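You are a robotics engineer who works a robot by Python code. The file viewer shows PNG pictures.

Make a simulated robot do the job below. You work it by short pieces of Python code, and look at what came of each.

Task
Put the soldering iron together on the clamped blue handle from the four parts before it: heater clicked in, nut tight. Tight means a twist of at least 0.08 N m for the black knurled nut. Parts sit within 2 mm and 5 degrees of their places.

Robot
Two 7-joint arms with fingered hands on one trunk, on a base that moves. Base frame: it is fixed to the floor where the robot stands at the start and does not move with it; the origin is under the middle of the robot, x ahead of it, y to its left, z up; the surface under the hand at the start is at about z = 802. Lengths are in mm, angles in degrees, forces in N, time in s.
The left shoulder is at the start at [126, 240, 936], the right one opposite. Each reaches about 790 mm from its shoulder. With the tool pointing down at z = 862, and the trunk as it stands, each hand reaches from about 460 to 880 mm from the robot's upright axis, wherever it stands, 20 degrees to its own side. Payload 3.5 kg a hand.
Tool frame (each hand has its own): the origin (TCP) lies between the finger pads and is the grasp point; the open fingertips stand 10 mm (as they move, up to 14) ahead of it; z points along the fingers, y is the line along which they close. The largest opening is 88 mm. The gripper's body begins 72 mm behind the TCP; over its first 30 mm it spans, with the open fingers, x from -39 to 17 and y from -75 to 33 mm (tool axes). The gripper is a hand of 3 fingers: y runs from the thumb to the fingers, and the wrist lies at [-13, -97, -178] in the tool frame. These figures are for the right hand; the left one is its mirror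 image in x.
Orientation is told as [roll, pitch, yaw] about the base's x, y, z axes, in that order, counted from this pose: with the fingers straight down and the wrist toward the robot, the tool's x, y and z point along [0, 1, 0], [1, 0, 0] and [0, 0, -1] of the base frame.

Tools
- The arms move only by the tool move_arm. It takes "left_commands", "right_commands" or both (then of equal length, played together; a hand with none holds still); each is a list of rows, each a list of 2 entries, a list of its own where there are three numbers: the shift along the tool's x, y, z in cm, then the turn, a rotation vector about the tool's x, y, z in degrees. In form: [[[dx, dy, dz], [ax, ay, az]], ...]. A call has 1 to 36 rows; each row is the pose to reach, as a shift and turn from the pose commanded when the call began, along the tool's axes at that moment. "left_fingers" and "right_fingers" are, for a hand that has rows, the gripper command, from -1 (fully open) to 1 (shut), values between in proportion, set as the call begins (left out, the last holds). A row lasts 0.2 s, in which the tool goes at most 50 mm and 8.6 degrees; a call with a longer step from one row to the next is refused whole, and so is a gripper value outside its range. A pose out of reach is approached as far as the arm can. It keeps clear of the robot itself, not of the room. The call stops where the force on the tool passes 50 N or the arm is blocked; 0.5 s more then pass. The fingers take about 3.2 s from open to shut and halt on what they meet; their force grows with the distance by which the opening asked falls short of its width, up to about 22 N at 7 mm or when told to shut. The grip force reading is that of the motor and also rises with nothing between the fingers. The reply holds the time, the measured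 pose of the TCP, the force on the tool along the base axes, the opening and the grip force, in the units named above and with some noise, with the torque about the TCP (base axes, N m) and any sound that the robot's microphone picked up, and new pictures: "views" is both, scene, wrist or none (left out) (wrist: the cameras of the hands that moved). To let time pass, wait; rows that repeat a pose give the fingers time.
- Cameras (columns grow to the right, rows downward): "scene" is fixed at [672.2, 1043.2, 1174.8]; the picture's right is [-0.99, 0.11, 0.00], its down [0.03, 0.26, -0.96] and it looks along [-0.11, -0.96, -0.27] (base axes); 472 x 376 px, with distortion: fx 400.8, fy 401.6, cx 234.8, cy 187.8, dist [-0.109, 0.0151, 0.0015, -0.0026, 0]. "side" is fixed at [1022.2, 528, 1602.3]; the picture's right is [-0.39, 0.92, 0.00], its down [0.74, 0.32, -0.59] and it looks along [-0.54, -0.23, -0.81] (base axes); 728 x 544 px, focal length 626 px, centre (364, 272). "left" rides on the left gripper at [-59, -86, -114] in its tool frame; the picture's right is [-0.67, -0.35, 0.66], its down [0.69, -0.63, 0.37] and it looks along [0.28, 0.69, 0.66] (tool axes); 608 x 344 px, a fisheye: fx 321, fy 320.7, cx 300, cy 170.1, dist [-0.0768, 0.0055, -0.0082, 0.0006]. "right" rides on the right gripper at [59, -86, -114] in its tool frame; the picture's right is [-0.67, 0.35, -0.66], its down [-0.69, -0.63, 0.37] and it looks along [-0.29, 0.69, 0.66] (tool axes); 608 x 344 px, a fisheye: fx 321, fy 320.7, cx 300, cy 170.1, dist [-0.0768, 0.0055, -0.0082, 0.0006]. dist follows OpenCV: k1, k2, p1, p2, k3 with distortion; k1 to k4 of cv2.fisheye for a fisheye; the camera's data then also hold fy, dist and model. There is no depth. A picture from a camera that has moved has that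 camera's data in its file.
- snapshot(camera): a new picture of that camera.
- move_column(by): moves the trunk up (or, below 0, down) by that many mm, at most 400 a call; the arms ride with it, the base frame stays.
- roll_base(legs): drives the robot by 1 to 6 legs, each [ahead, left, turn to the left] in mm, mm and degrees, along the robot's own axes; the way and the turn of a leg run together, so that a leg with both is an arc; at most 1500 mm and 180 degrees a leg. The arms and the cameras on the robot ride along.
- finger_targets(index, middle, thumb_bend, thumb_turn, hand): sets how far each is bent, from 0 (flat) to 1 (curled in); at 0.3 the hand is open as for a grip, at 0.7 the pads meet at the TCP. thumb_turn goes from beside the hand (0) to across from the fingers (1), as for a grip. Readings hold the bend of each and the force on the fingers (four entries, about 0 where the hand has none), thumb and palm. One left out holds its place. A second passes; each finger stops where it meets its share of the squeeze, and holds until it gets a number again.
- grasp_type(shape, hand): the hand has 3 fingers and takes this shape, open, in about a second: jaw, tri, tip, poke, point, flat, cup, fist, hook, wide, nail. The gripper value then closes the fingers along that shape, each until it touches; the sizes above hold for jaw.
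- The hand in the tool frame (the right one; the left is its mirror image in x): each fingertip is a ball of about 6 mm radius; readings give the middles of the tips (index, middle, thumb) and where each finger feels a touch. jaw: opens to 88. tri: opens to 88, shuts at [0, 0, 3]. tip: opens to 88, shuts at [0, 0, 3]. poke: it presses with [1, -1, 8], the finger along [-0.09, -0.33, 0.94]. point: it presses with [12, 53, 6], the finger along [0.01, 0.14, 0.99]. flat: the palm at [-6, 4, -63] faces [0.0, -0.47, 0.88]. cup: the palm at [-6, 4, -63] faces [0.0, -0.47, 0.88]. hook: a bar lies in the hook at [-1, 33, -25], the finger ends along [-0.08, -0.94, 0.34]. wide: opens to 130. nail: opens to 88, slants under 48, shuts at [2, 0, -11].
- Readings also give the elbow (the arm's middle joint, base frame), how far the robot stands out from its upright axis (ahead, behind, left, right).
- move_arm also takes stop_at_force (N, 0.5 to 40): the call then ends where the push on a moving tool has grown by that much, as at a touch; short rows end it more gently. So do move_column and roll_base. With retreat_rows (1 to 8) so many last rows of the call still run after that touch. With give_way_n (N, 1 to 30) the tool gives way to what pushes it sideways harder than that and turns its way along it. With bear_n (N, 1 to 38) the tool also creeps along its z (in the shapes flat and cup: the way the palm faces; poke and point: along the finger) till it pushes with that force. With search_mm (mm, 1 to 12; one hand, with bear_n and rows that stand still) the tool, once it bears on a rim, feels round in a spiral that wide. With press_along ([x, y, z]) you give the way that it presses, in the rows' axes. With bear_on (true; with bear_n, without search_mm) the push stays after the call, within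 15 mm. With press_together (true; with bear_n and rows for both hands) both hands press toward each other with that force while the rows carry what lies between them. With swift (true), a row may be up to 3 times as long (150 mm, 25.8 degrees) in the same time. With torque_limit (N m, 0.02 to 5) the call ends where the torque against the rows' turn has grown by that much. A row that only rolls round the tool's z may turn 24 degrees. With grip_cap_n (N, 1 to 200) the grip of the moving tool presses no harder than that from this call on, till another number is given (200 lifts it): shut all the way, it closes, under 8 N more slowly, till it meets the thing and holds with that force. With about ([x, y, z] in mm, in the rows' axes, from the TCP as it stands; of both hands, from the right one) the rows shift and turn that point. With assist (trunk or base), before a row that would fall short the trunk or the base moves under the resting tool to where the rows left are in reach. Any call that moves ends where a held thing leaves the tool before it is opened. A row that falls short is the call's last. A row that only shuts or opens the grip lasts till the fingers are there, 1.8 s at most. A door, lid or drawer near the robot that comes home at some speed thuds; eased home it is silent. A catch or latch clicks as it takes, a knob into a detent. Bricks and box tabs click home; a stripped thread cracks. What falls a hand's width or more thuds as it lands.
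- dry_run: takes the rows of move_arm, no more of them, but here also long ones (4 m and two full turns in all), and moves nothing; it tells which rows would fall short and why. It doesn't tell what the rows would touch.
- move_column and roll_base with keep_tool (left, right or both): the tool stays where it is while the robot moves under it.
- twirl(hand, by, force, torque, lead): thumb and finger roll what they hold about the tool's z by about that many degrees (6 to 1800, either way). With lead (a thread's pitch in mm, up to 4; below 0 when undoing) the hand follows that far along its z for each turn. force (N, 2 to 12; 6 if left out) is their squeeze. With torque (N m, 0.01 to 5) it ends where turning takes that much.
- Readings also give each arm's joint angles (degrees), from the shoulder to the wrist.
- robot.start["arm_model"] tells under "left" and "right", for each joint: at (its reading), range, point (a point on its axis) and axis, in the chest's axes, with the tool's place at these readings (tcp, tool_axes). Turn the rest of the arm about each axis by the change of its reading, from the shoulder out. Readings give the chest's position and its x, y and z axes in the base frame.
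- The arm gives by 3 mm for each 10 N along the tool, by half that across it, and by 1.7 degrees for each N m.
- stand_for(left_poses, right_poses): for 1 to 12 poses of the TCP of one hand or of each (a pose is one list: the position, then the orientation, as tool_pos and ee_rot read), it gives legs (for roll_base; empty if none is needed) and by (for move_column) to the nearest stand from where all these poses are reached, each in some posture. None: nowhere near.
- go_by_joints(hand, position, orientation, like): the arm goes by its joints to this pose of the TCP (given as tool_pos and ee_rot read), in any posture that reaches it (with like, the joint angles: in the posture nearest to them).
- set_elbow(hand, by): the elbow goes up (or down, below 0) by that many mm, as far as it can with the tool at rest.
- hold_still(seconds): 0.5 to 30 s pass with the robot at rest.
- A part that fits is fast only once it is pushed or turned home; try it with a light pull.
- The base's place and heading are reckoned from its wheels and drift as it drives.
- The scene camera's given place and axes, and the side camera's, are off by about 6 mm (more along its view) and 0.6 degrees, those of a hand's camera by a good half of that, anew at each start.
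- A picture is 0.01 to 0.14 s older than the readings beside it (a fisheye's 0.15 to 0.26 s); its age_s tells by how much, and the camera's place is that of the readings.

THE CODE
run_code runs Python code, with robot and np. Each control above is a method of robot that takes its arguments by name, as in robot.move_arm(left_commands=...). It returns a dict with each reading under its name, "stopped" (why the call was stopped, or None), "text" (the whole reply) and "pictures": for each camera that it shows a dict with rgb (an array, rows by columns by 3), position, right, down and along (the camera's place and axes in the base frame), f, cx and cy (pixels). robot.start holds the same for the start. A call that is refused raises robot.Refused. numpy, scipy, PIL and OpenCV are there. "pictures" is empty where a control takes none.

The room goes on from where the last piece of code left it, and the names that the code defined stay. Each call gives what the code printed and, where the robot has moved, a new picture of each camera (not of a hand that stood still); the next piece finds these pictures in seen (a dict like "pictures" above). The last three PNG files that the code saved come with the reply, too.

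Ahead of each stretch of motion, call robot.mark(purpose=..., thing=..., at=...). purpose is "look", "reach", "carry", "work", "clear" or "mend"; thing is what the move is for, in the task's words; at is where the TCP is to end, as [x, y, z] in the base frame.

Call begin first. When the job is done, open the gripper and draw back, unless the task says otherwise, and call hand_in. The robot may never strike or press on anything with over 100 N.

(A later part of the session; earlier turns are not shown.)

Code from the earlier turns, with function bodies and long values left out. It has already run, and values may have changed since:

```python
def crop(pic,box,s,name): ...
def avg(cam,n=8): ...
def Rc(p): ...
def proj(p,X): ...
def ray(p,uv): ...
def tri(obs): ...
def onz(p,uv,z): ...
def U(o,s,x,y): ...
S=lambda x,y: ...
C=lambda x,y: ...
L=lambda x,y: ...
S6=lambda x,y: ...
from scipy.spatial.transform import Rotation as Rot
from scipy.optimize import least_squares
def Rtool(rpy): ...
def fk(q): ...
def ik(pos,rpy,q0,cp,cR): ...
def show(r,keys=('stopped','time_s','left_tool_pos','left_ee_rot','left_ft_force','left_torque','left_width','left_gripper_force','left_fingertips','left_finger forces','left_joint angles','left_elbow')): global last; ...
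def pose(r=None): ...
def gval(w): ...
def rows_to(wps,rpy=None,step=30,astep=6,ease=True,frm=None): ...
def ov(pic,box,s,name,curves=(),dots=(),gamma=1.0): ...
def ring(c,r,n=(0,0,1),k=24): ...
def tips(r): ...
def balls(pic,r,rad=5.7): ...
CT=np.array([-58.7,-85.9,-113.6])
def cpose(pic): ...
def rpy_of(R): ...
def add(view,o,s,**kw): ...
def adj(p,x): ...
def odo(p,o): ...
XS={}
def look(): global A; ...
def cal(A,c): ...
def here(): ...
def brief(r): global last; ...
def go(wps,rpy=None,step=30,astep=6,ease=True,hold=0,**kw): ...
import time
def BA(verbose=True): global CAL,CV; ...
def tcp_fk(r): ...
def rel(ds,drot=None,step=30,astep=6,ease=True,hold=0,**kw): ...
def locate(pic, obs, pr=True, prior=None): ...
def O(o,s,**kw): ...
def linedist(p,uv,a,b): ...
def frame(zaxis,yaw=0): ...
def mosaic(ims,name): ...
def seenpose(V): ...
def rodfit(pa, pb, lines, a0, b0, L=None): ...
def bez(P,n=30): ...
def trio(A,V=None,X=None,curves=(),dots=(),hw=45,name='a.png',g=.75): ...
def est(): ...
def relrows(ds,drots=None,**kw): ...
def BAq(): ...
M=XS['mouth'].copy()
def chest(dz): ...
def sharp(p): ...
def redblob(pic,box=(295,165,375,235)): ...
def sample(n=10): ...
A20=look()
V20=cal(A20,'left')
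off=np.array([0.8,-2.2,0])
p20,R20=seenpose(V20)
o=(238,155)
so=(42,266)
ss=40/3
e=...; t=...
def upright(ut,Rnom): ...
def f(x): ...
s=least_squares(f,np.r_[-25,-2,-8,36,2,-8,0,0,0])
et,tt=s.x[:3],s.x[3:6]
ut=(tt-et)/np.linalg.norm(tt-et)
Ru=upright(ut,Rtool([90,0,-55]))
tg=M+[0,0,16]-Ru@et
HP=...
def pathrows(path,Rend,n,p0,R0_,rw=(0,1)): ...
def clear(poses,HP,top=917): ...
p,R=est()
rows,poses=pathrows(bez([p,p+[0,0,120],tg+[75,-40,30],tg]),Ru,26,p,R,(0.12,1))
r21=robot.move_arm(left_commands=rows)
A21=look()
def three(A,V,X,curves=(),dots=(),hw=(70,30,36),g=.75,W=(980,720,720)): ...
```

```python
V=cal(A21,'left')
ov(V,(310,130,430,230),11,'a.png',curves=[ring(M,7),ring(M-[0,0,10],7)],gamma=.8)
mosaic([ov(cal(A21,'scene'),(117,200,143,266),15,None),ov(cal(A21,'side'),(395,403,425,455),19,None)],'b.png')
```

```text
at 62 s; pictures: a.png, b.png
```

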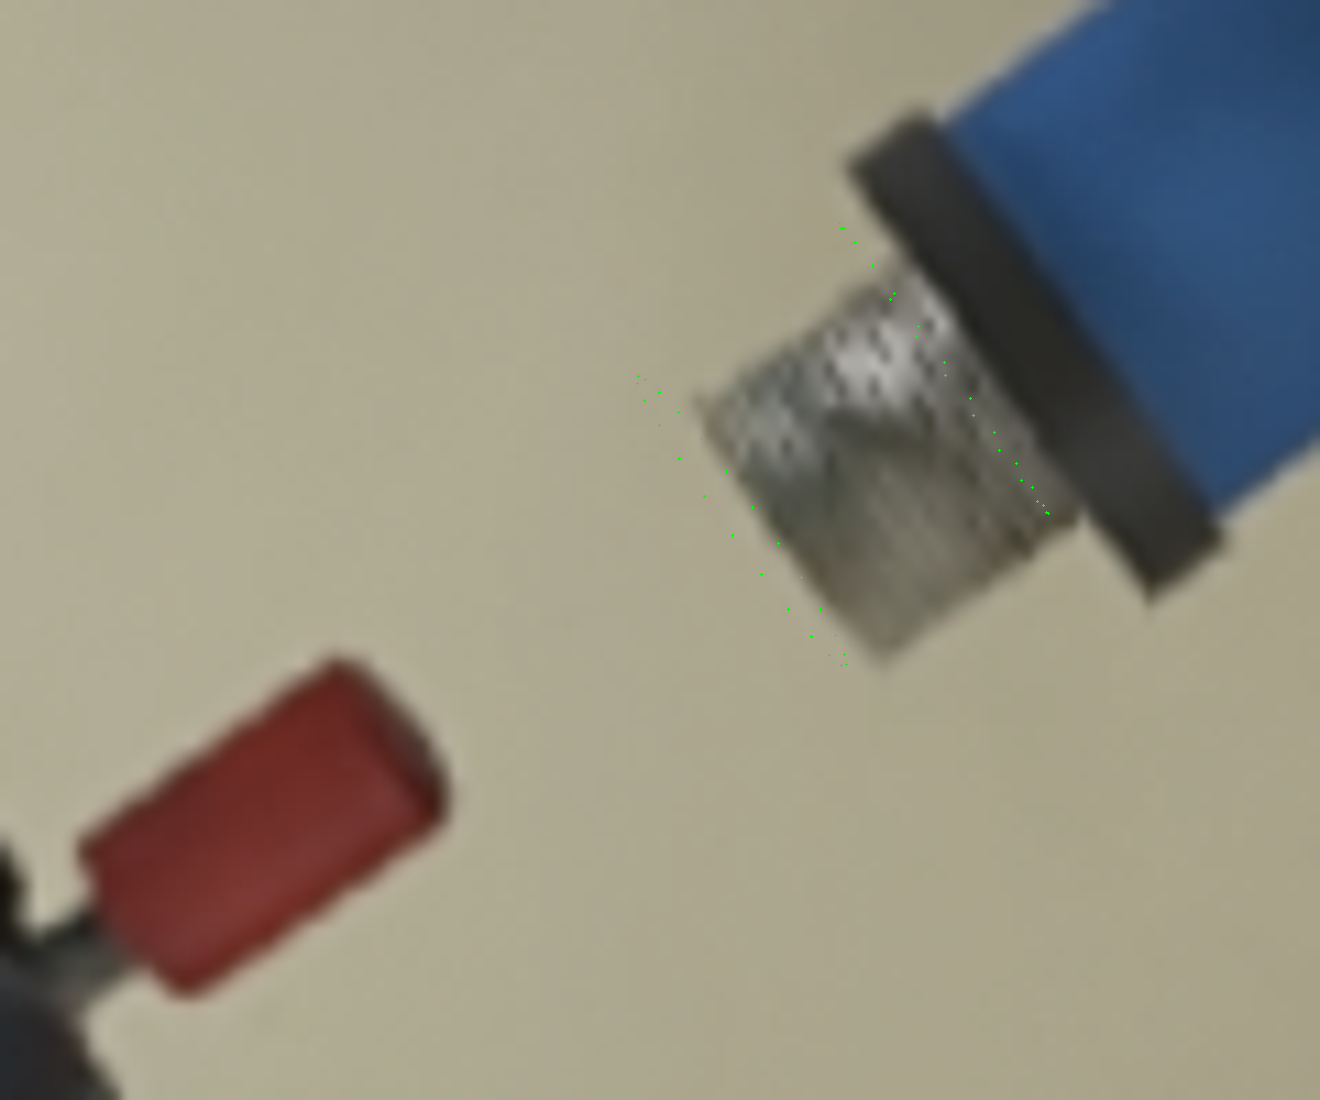

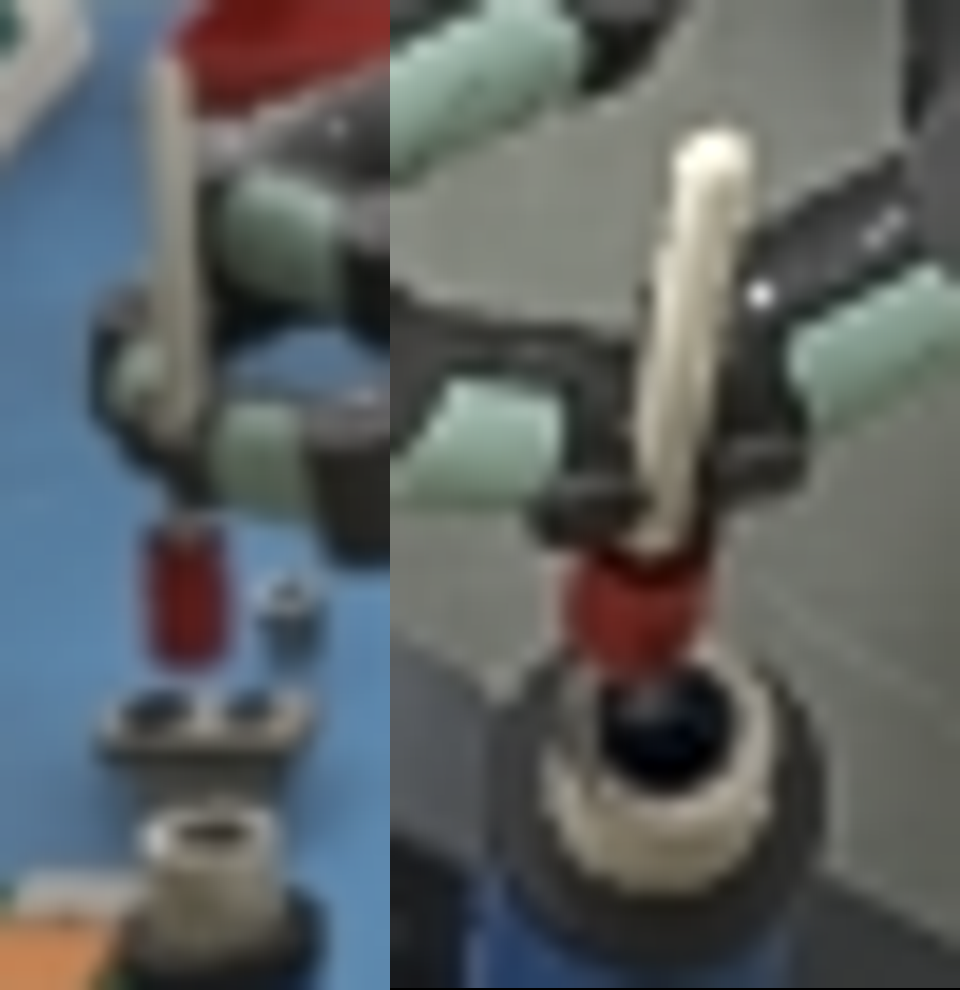

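```python
def pin(V,X,uv):
    q=dict(V); d=ray(V,uv); w=X-V['position']; q['position']=V['position']+(w-d*(w@d)); return q
o=(310,130)
Vl=pin(cal(A21,'left'),M,U(o,11,789,531)); Vs=pin(cal(A21,'scene'),M,U((117,200),15,211,831)); Vd=pin(cal(A21,'side'),M,U((395,403),19,666-390,728))
print(Vl['position']-cal(A21,'left')['position'],Vs['position']-CV['scene']['position'],Vd['position']-CV['side']['position'])
e,t=rodfit([(Vl,U(o,11,398,733),.3),(Vs,U((117,200),15,189,655),.4),(Vd,U((395,403),19,632-390,622),.6)],[(Vs,U((117,200),15,167,72),.3),(Vd,U((395,403),19,714-390,162),.25)],
 [(Vl,U(o,11,128,926),.1),(Vl,U((244,152),7,235,645),.2),(Vs,U((117,200),15,181,380),.3),(Vs,U((117,200),15,186,560),.3),(Vd,U((395,403),19,675-390,420),.3)],M+[0,0,16],M+[0,0,77],61.4)
u=(t-e)/61.4; print(e-M,t-M,np.degrees(u[:2]))
p21,R21=seenpose(Vl); et=R21.T@(e-p21); ut=R21.T@u; print(p21,et,ut)
```

```text
[-0.09 -1.4   1.23] [ 0.27 -0.07  0.25] [-0.05 -0.07  0.03]
res [ 0.4 -0.1  0.3  0.3  0.3 -0.6 -0.2 -1.2  0.2 -0.4  0.1 -0.6 -0.7  0.2 -1.   0.1 -0.2  0.1 -0.1 -0.2  0.1 -0.7] sd [0.26 0.1  0.13 0.23 0.19 0.21]
[ 0.99 -2.72 17.6 ] [-1.19 -2.93 78.83] [-2.04 -0.2 ]
[770.28 474.93 958.84] [-24.4   -3.85  -4.39] [ 0.99  0.06 -0.13]
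at 62 s; pictures: none, as the robot has not moved
```

```python
def tcp_delta(p,pt,target,drot):
    Rr=Rot.from_rotvec(drot,degrees=True).as_matrix(); return target+Rr@(p-pt)-p
dr=np.array([-0.2,2.0,0])
d=tcp_delta(p21,e,M+[0,0,3],dr); print(d)
r22=rel([d*[1,1,.6],d],drot=dr,step=6); time.sleep(.4); A22=look()
def near(A,lb=(305,150,405,240),sb=(117,208,143,274),db=(395,403,425,455)):
    ov(cal(A,'left'),lb,12,'a.png',gamma=.8)
    mosaic([ov(cal(A,'scene'),sb,15,None),ov(cal(A,'side'),db,19,None)],'b.png')
near(A22)
```

```text
[ -0.16   2.8  -14.86]
time_s: 63.7
left_tool_pos: [772.2, 478.8, 944.8]
left_ee_rot: [82.7, -4.1, -54.7]
left_ft_force: [-0.1, -0.7, 0.4]
left_torque: [-0.02, -0.01, 0.04]
left_width: 0.0
left_gripper_force: 5.2
left_bend: [0.76, 1.0, 0.52, 1.0]
left_finger forces: [4.7, 0.0, 0.0, 0.1, 4.3, 0.0]
left_fingertips: [[-2.9, 2.6, -10.5], [6.3, -1.6, -48.2], [-2.7, -8.5, -12.0]]
left_touch: [[-1.1, -1.0, -6.5], -, [-1.6, -2.9, -8.3]]
left_joint angles: [32.8, 69.8, -56.4, 104.5, -32.2, -50.5, 50.8]
left joints allow a turn about the tool's z of: [260.0, -140.0]
TCP [771.56 478.56 943.41] [ 82.59  -4.05 -54.66]
at 64 s; pictures: scene, left, side, a.png, b.png
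```

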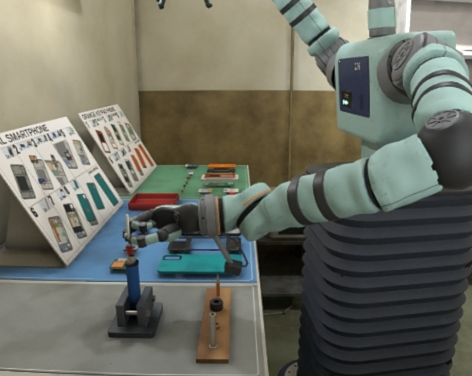

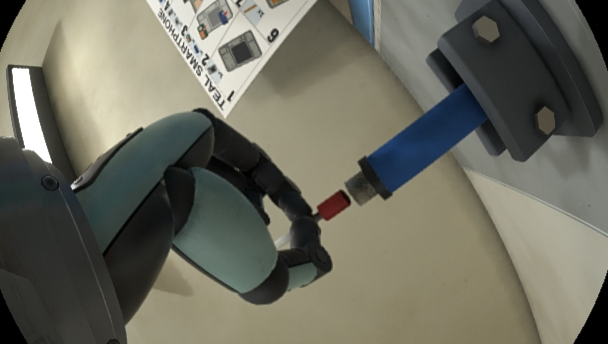

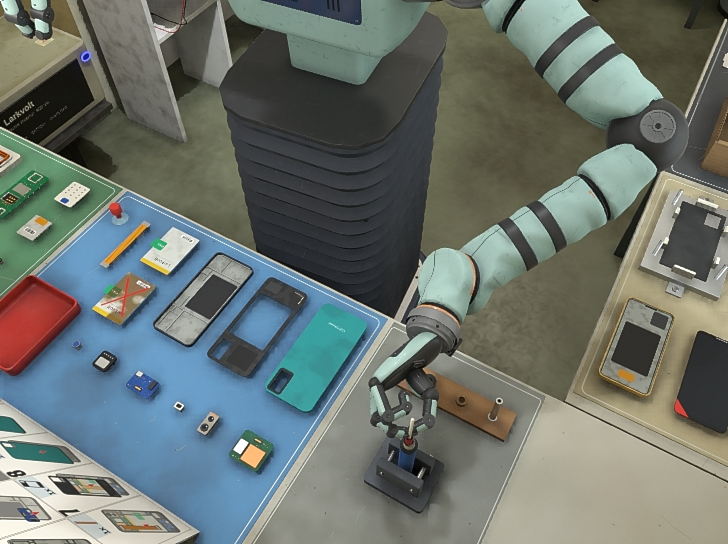

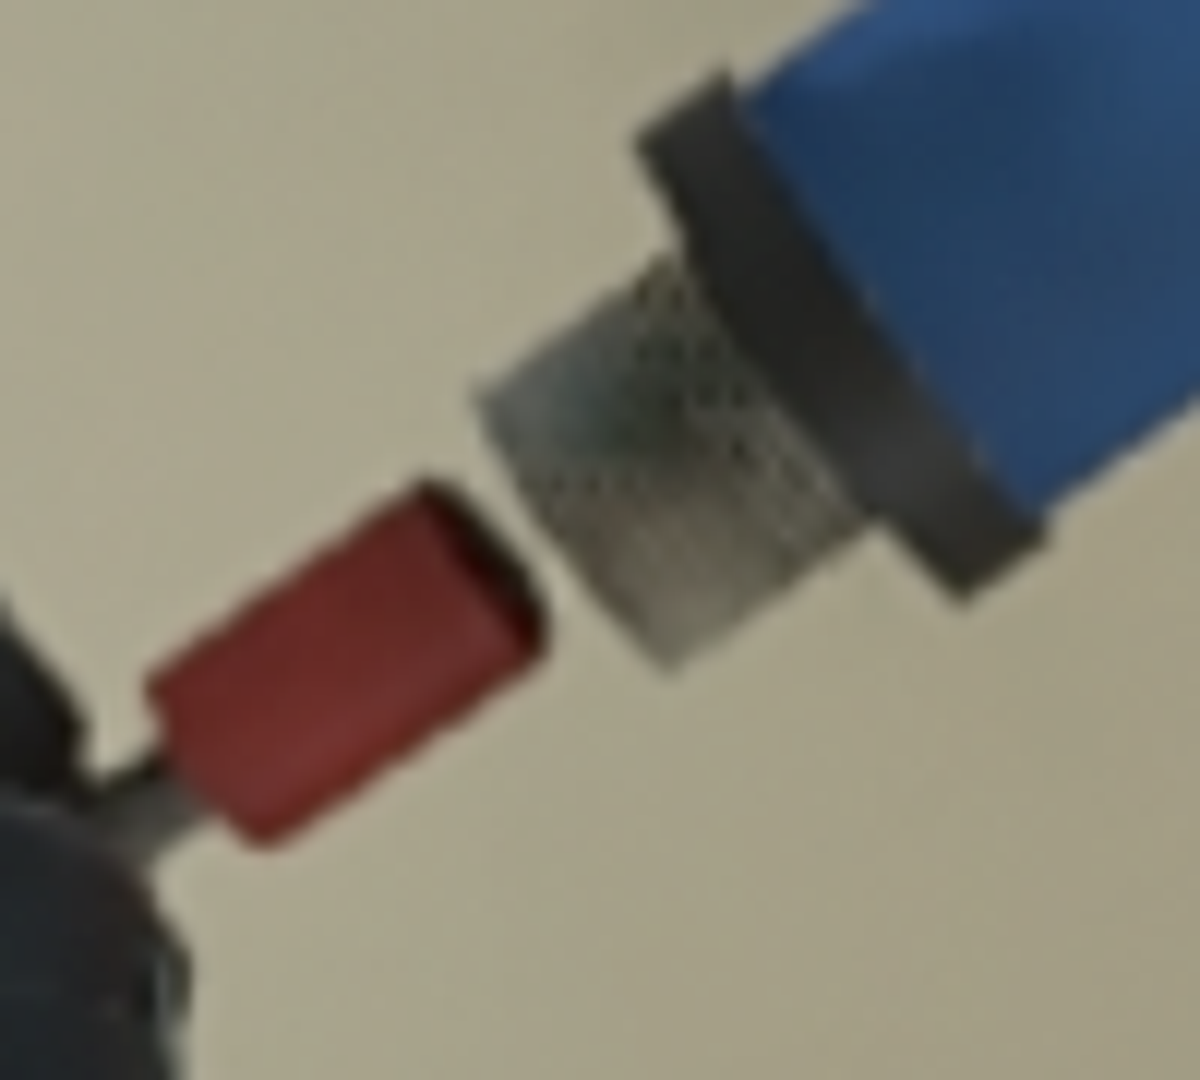

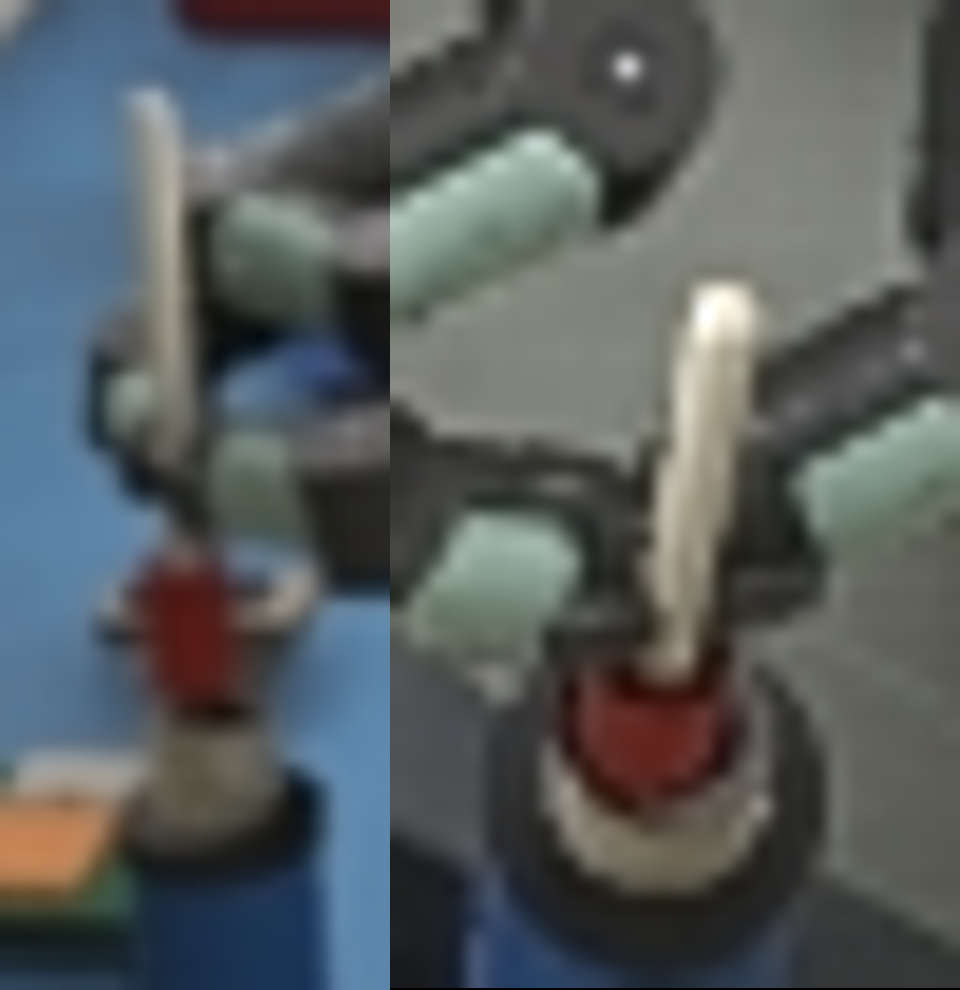

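```python
o=(305,150)
Vl=pin(cal(A22,'left'),M,U(o,12,570,536))
e,t=rodfit([(Vl,U(o,12,494,560),.3),(Vs,U((117,208),15,194,688),.5),(Vd,U((395,403),19,652-390,735),.6)],[(Vs,U((117,208),15,151,108),.3),(Vd,U((395,403),19,725-390,314),.25)],
 [(Vl,U(o,12,200,770),.1),(Vl,U((244,152),7,235,645),.2),(Vs,U((117,208),15,174,400),.3),(Vs,U((117,208),15,189,600),.3),(Vd,U((395,403),19,690-390,560),.3)],M+[0,0,3],M+[0,0,64],61.4)
u=(t-e)/61.4; print(e-M,t-M,np.degrees(u[:2]))
print(tcp_fk(r22)-tcp_fk(r21))
```

```text
res [ 0.7 -0.2  0.2 -1.  -0.4 -0.9  0.3 -1.9  0.   0.2 -0.3 -1.1  0.1  0.1 -2.2  0.1 -0.1 -0.   0.1 -0.   0.  -0.8] sd [0.27 0.1  0.13 0.23 0.19 0.21]
[ 1.42 -0.88  2.96] [ 0.86 -0.51 64.21] [-0.52  0.35]
[  1.07   1.24 -15.23]
at 64 s; pictures: none, as the robot has not moved
```

```python
r23=relrows([[-1.4,0.9,-1.0],[-1.4,0.9,-1.8]]); time.sleep(.4); A23=look(); near(A23); print(tcp_fk(r23)-tcp_fk(r22))
```

```text
time_s: 64.3
left_tool_pos: [769.5, 479.1, 941.1]
left_ee_rot: [82.7, -4.1, -54.7]
left_ft_force: [0.3, -0.8, -0.1]
left_torque: [-0.01, -0.01, -0.02]
left_width: 0.0
left_gripper_force: 5.4
left_bend: [0.76, 1.0, 0.52, 1.0]
left_finger forces: [4.7, 0.1, 0.0, 0.0, 4.3, 0.0]
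left_fingertips: [[-2.9, 2.6, -10.5], [6.3, -1.6, -48.2], [-2.7, -8.5, -12.0]]
left_touch: [[-1.1, -1.2, -6.3], -, [-2.5, -3.1, -9.0]]
left_joint angles: [32.3, 69.9, -56.3, 104.6, -32.6, -50.7, 51.1]
left joints allow a turn about the tool's z of: [250.0, -130.0]
TCP [770.24 479.84 940.66] [ 82.63  -4.02 -54.57]
[-2.22  1.57 -1.87]
at 64 s; pictures: scene, side, a.png, b.png
```

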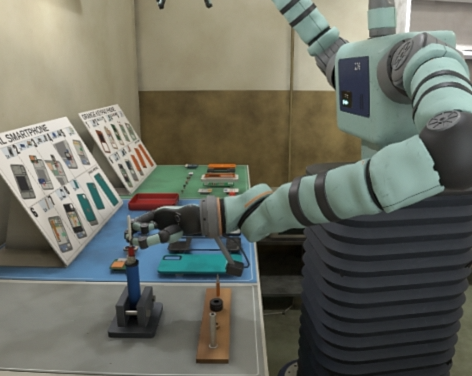

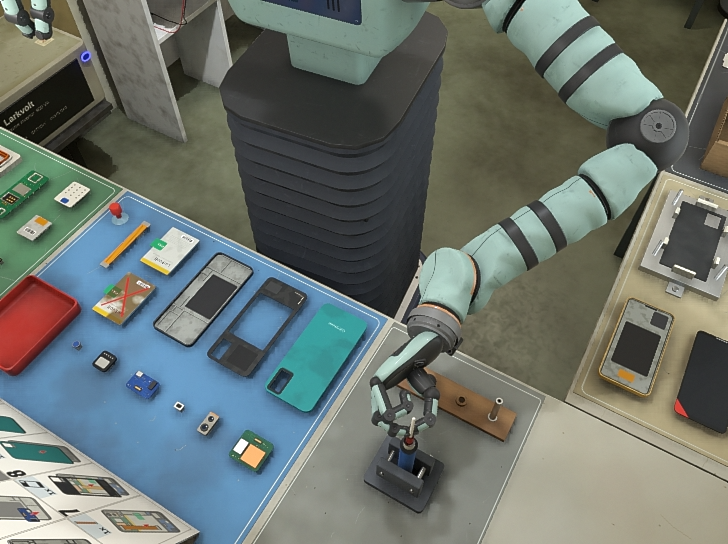

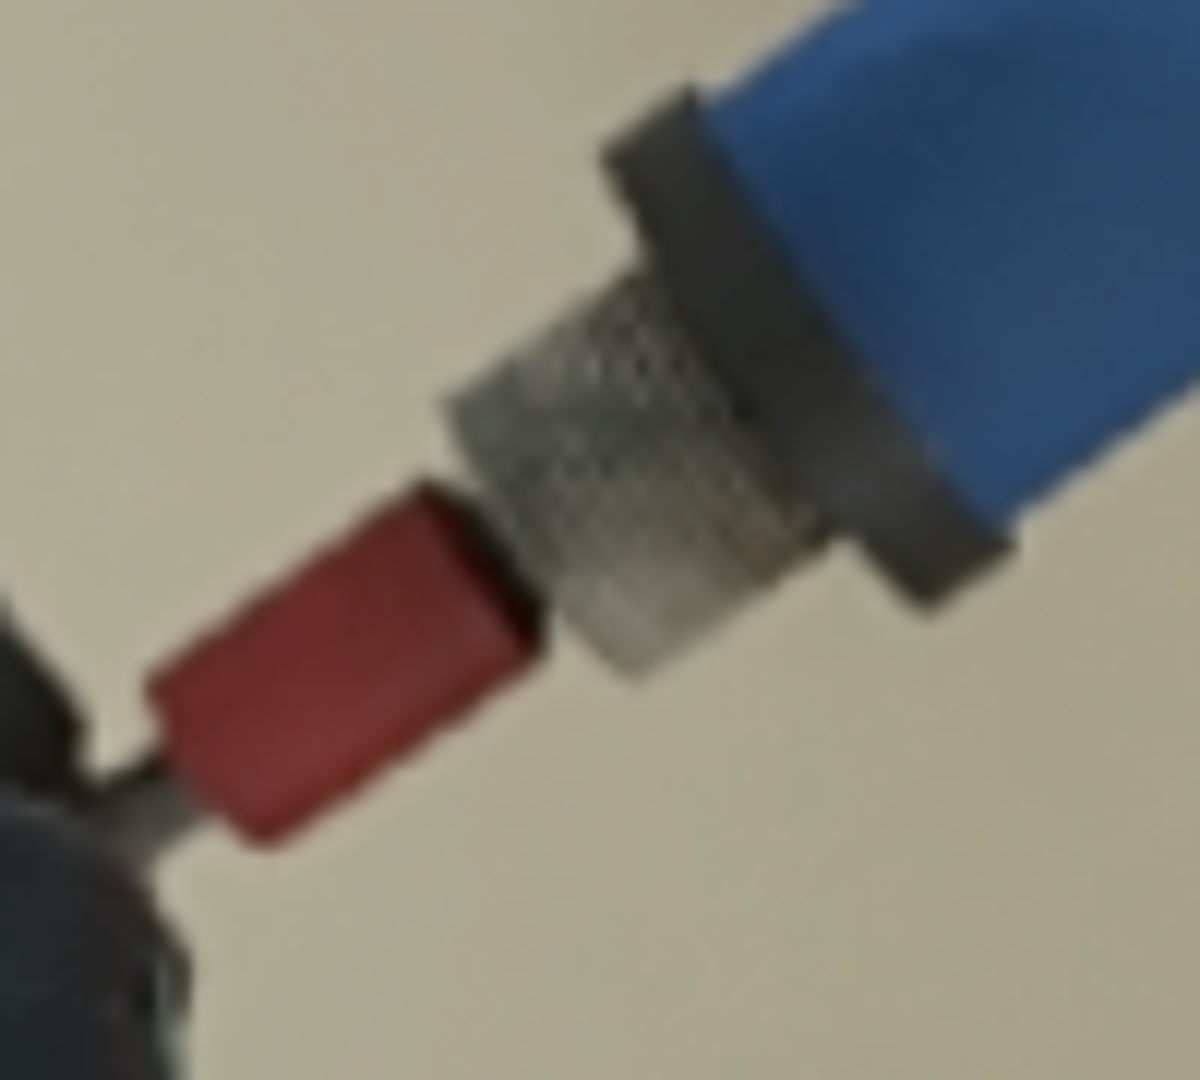

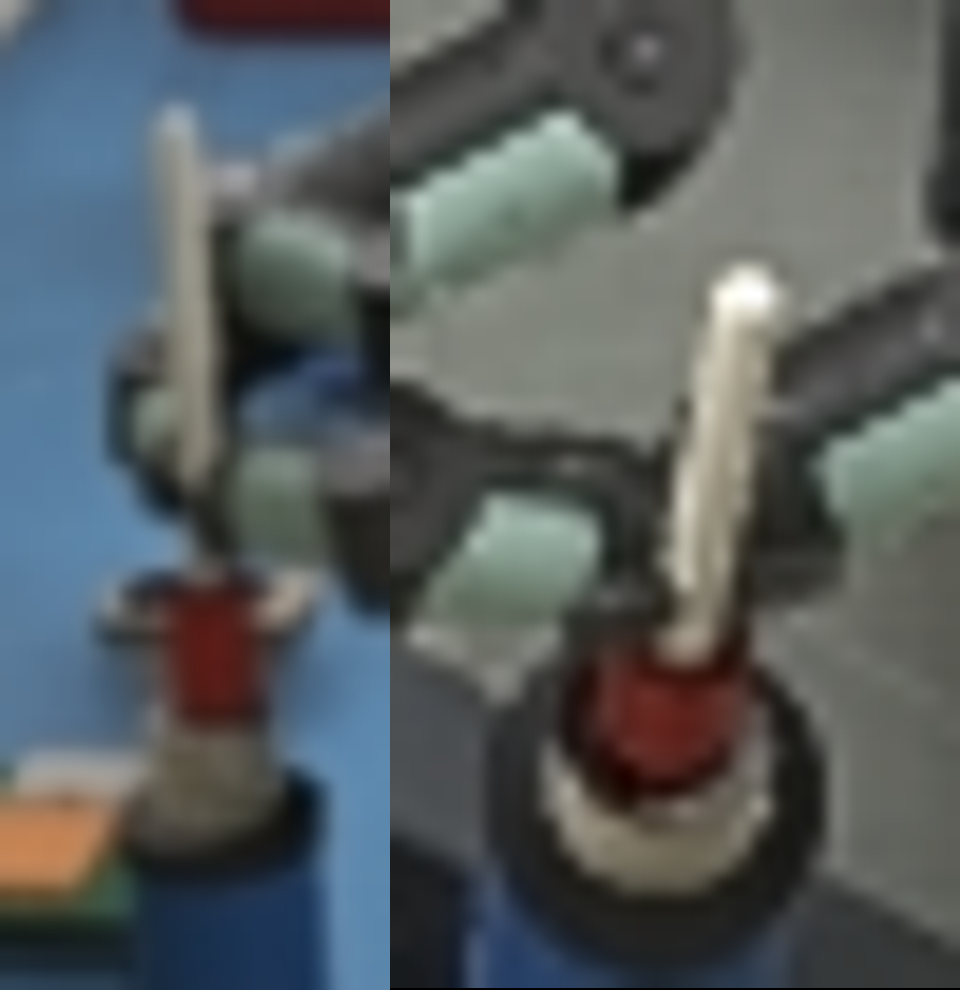

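```python
Vl=pin(cal(A23,'left'),M,U(o,12,537,545))
e,t=rodfit([(Vl,U(o,12,494,560),.3),(Vs,U((117,208),15,218,705),.5),(Vd,U((395,403),19,672-390,716),.6)],[(Vs,U((117,208),15,176,123),.3),(Vd,U((395,403),19,746-390,295),.25)],
 [(Vl,U(o,12,200,770),.1),(Vl,U((244,152),7,235,645),.2),(Vs,U((117,208),15,196,400),.3),(Vs,U((117,208),15,213,640),.3),(Vd,U((395,403),19,708-390,540),.3)],M+[0,0,3],M+[0,0,64],61.4)
print(e-M,t-M)
c=np.r_[0.5*(M-e)[:2]+0.5*np.array([.85,-.3]),0]; print(c)
robot.mark(purpose='work',thing='heater',at=[770,479,927])
r24=relrows([c]+[c+[0,0,-0.8*i] for i in range(1,6)],stop_at_force=2.5); time.sleep(.4); A24=look(); near(A24); print(tcp_fk(r24)-tcp_fk(r23))
```

```text
res [ 0.7 -0.3 -0.  -1.2 -0.6 -0.9  0.  -1.7 -0.2 -0.1 -0.4 -1.3  0.1  0.2 -2.1 -0.  -0.  -0.1 -0.1 -0.  -0.1 -0.7] sd [0.26 0.1  0.13 0.23 0.19 0.21]
[-0.73 -0.45  1.4 ] [-1.36 -0.05 62.65]
[0.79 0.08 0.  ]
time_s: 65.8
left_tool_pos: [771.0, 480.3, 936.6]
left_ee_rot: [82.7, -4.0, -54.7]
left_ft_force: [0.2, 0.3, 0.1]
left_torque: [-0.02, -0.01, -0.02]
left_width: 0.0
left_gripper_force: 4.5
left_bend: [0.76, 1.0, 0.52, 1.0]
left_finger forces: [4.9, 0.0, 0.0, 0.1, 4.2, 0.0]
left_fingertips: [[-2.9, 2.6, -10.5], [6.3, -1.6, -48.2], [-2.7, -8.5, -12.0]]
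left_touch: [[-2.4, -1.2, -6.6], -, [-1.7, -2.3, -9.3]]
left_joint angles: [32.0, 69.2, -56.3, 103.6, -33.8, -50.3, 51.7]
left joints allow a turn about the tool's z of: [260.0, -130.0]
TCP [771.01 479.2  936.04] [ 82.78  -4.07 -54.67]
[ 0.84  0.44 -5.26]
at 66 s; pictures: scene, left, side, a.png, b.png
```

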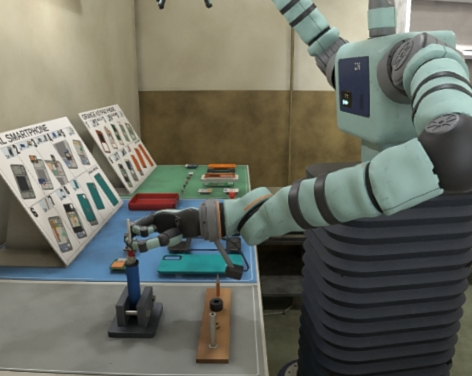

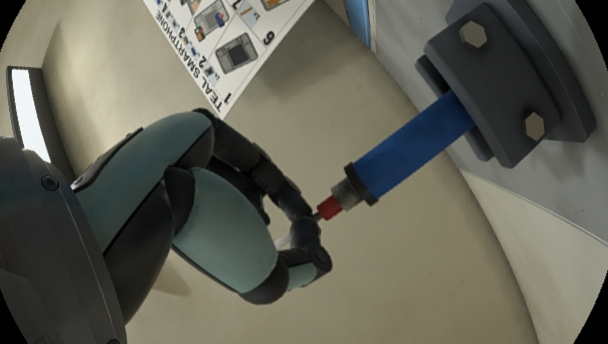

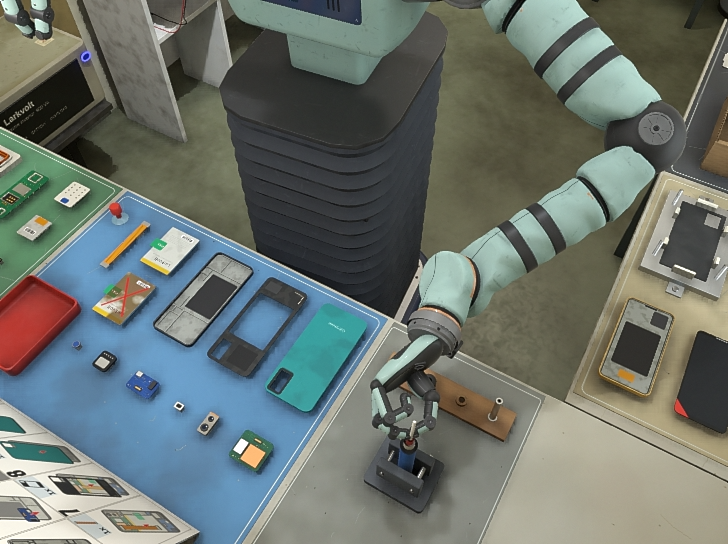

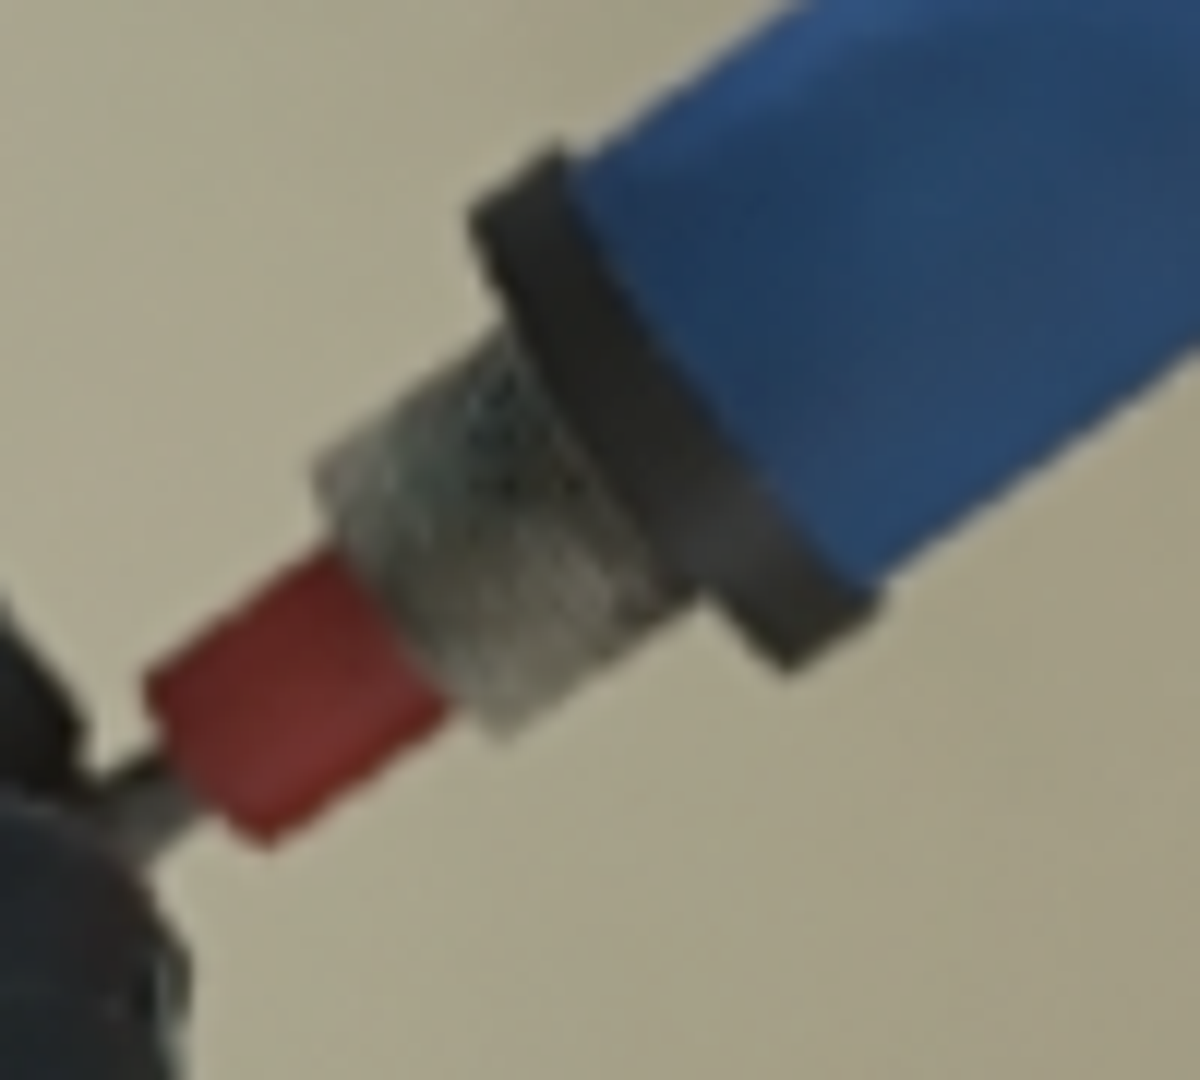

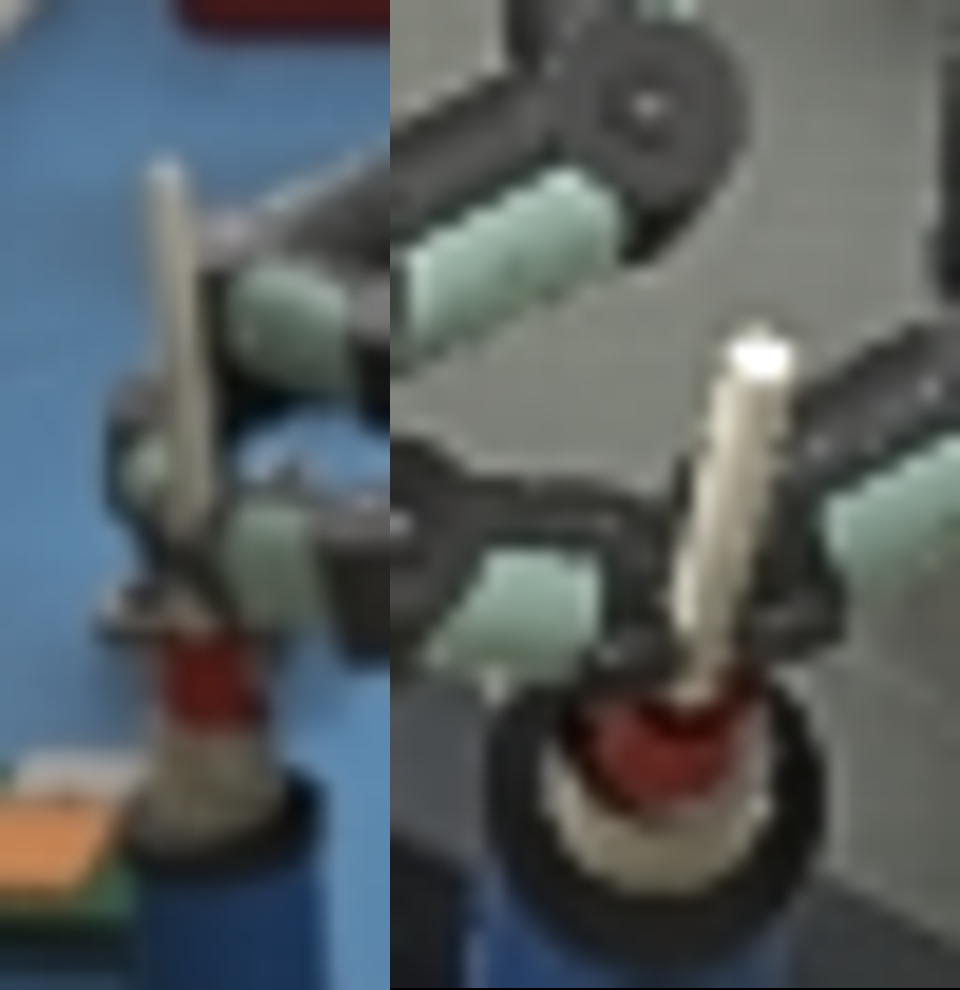

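```python
r25=relrows([[0,-0.2,-1.1*i] for i in range(1,11)],stop_at_force=4); time.sleep(.4); A25=look(); near(A25,lb=(295,160,395,250)); print(tcp_fk(r25)-tcp_fk(r24))
```

```text
time_s: 68.2
left_tool_pos: [769.7, 478.9, 925.7]
left_ee_rot: [82.8, -4.1, -54.7]
left_ft_force: [0.4, -0.5, 2.7]
left_torque: [-0.07, 0.02, -0.01]
left_width: 0.0
left_gripper_force: 5.0
left_bend: [0.76, 1.0, 0.52, 1.0]
left_finger forces: [5.2, 0.0, 0.0, 0.1, 3.8, 0.0]
left_fingertips: [[-3.4, 4.3, -10.7], [6.3, -1.6, -48.2], [-2.4, -6.6, -12.5]]
left_touch: [[-1.1, -1.6, -7.7], -, [-2.6, -2.8, -8.8]]
left_joint angles: [31.4, 67.8, -56.3, 101.9, -35.9, -50.0, 52.7]
left joints allow a turn about the tool's z of: [300.0, -130.0]
heard: snap
TCP [770.94 479.78 925.95] [ 82.6   -4.05 -54.57]
[ 0.5  -0.19 -9.16]
at 68 s; pictures: scene, left, side, a.png, b.png
```

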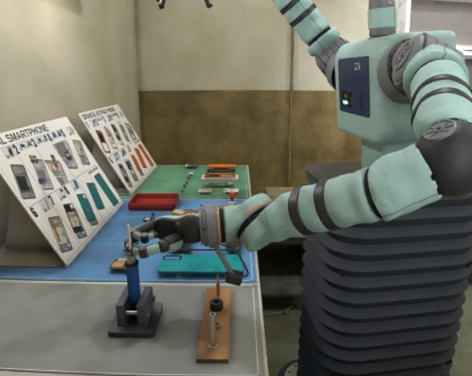

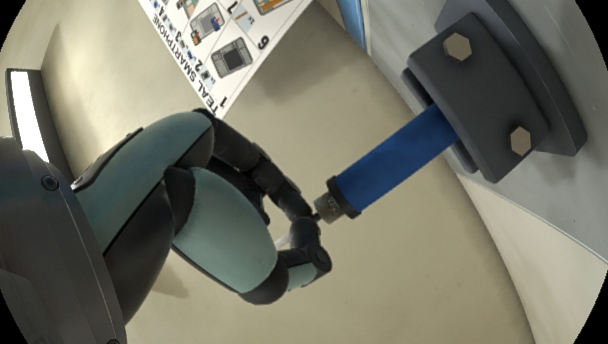

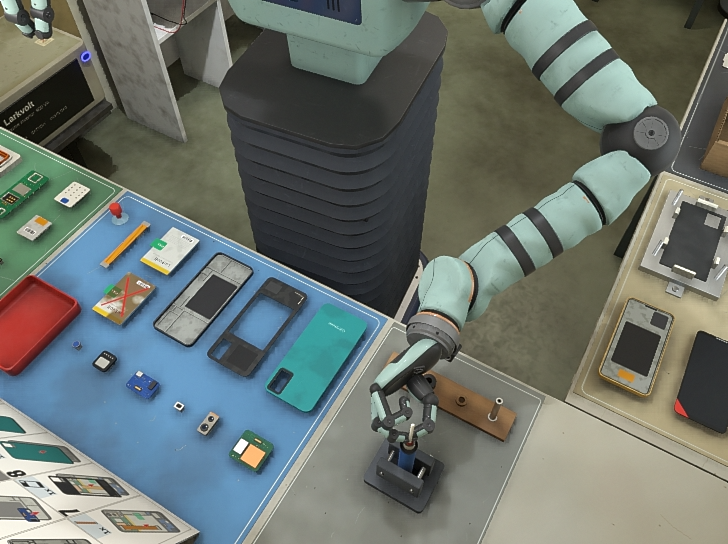

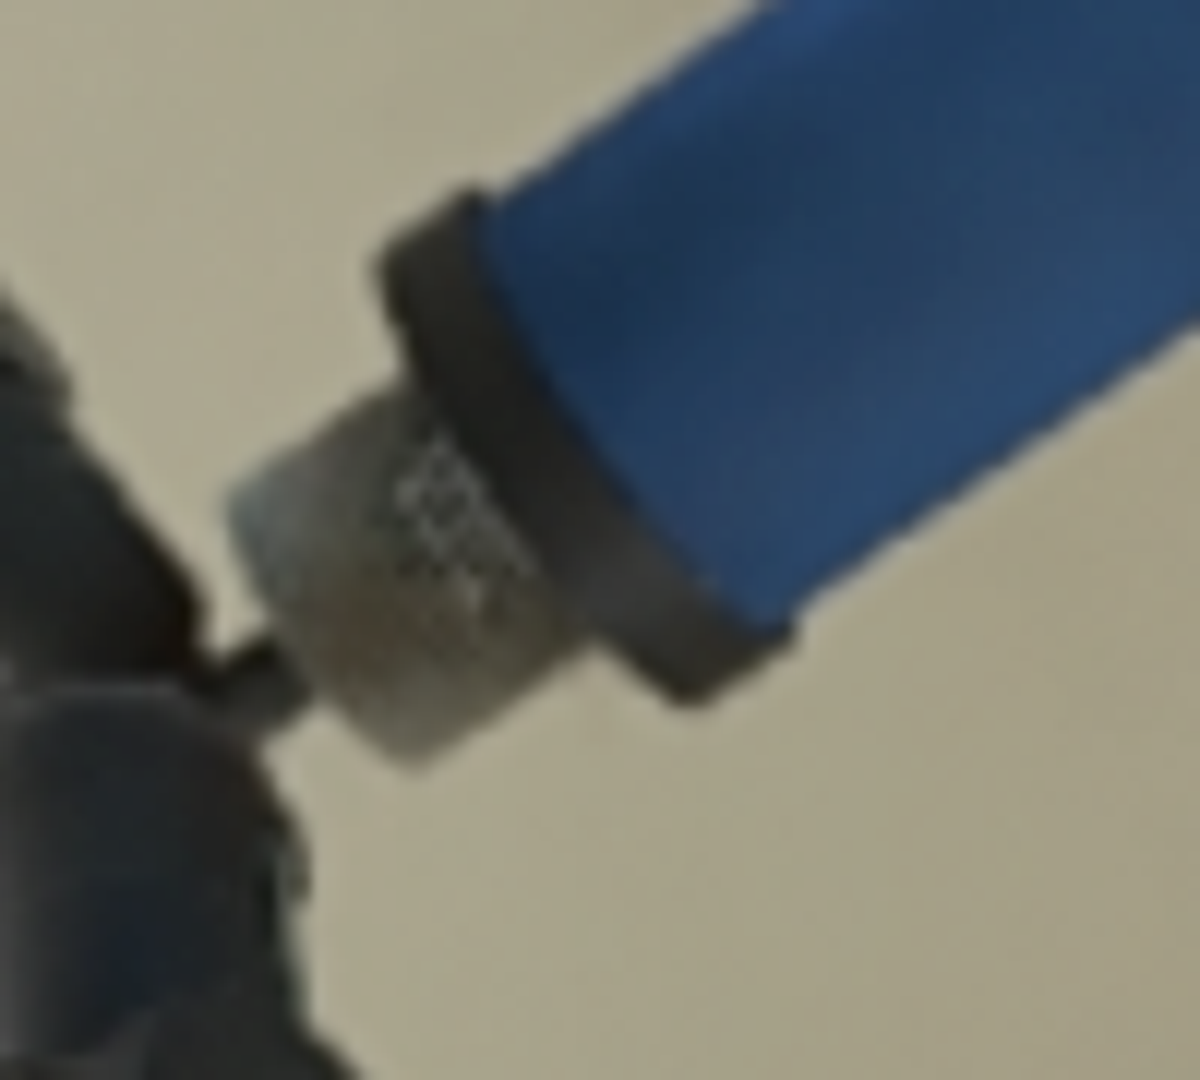

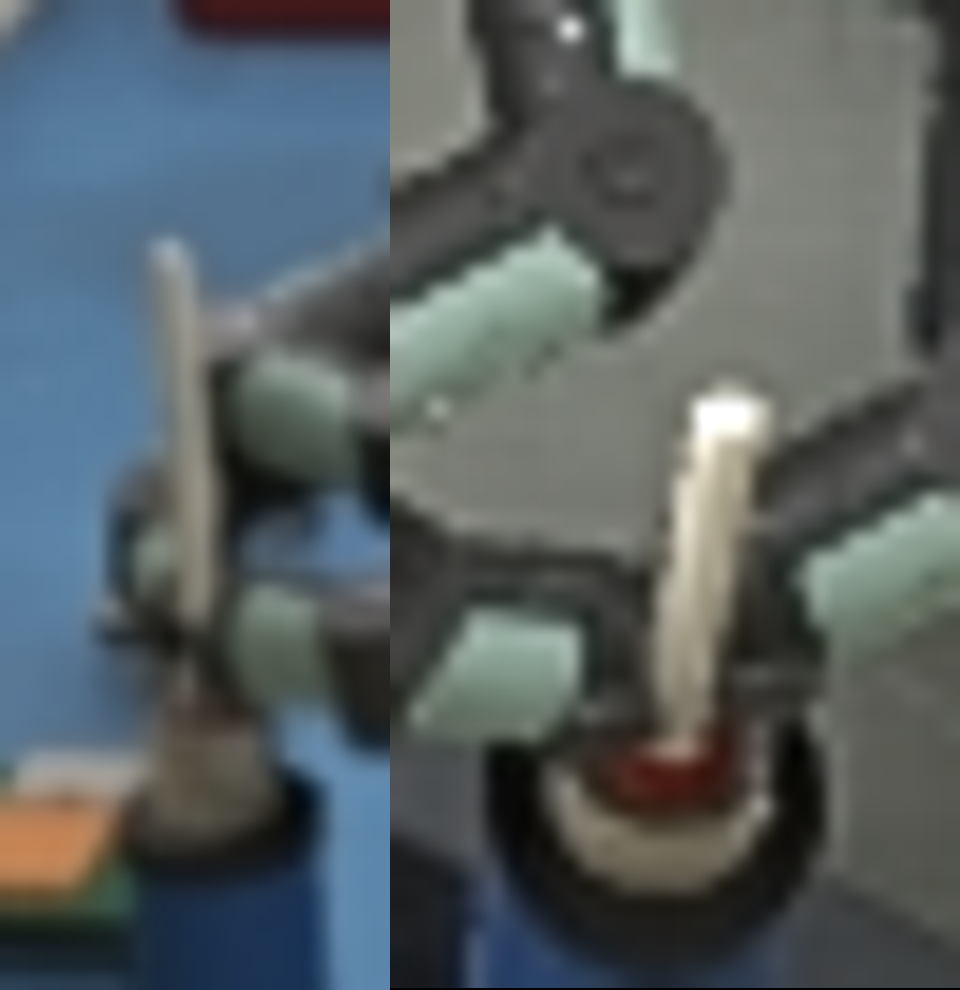

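```python
r26=relrows([[0,0,0.7],[0,0,1.4],[0,0,2.0],[0,0,2.0],[0,0,2.0]]); A26=look(); near(A26,lb=(295,160,395,250)); print(tcp_fk(r26)-tcp_fk(r25))
```

```text
time_s: 69.2
left_tool_pos: [771.3, 479.9, 929.0]
left_ee_rot: [82.6, -3.9, -54.6]
left_ft_force: [0.2, -0.3, -4.0]
left_mean force: [-0.35, -0.68, -4.37]
left_torque: [0.04, 0.0, 0.01]
left_width: 0.0
left_gripper_force: 5.1
left_bend: [0.76, 1.0, 0.52, 1.0]
left_finger forces: [6.3, 0.0, 0.1, 0.0, 4.2, 0.0]
left_fingertips: [[-2.8, 3.3, -11.0], [6.3, -1.6, -48.2], [-2.4, -6.6, -12.5]]
left_touch: [[-0.6, 0.0, -7.2], -, [-2.3, -2.8, -8.6]]
left_joint angles: [31.3, 68.1, -56.2, 102.4, -35.5, -50.2, 52.4]
left joints allow a turn about the tool's z of: [300.0, -130.0]
TCP [771.39 479.33 927.22] [ 82.58  -3.99 -54.65]
[0.71 0.8  0.59]
at 69 s; pictures: scene, side, a.png, b.png
```

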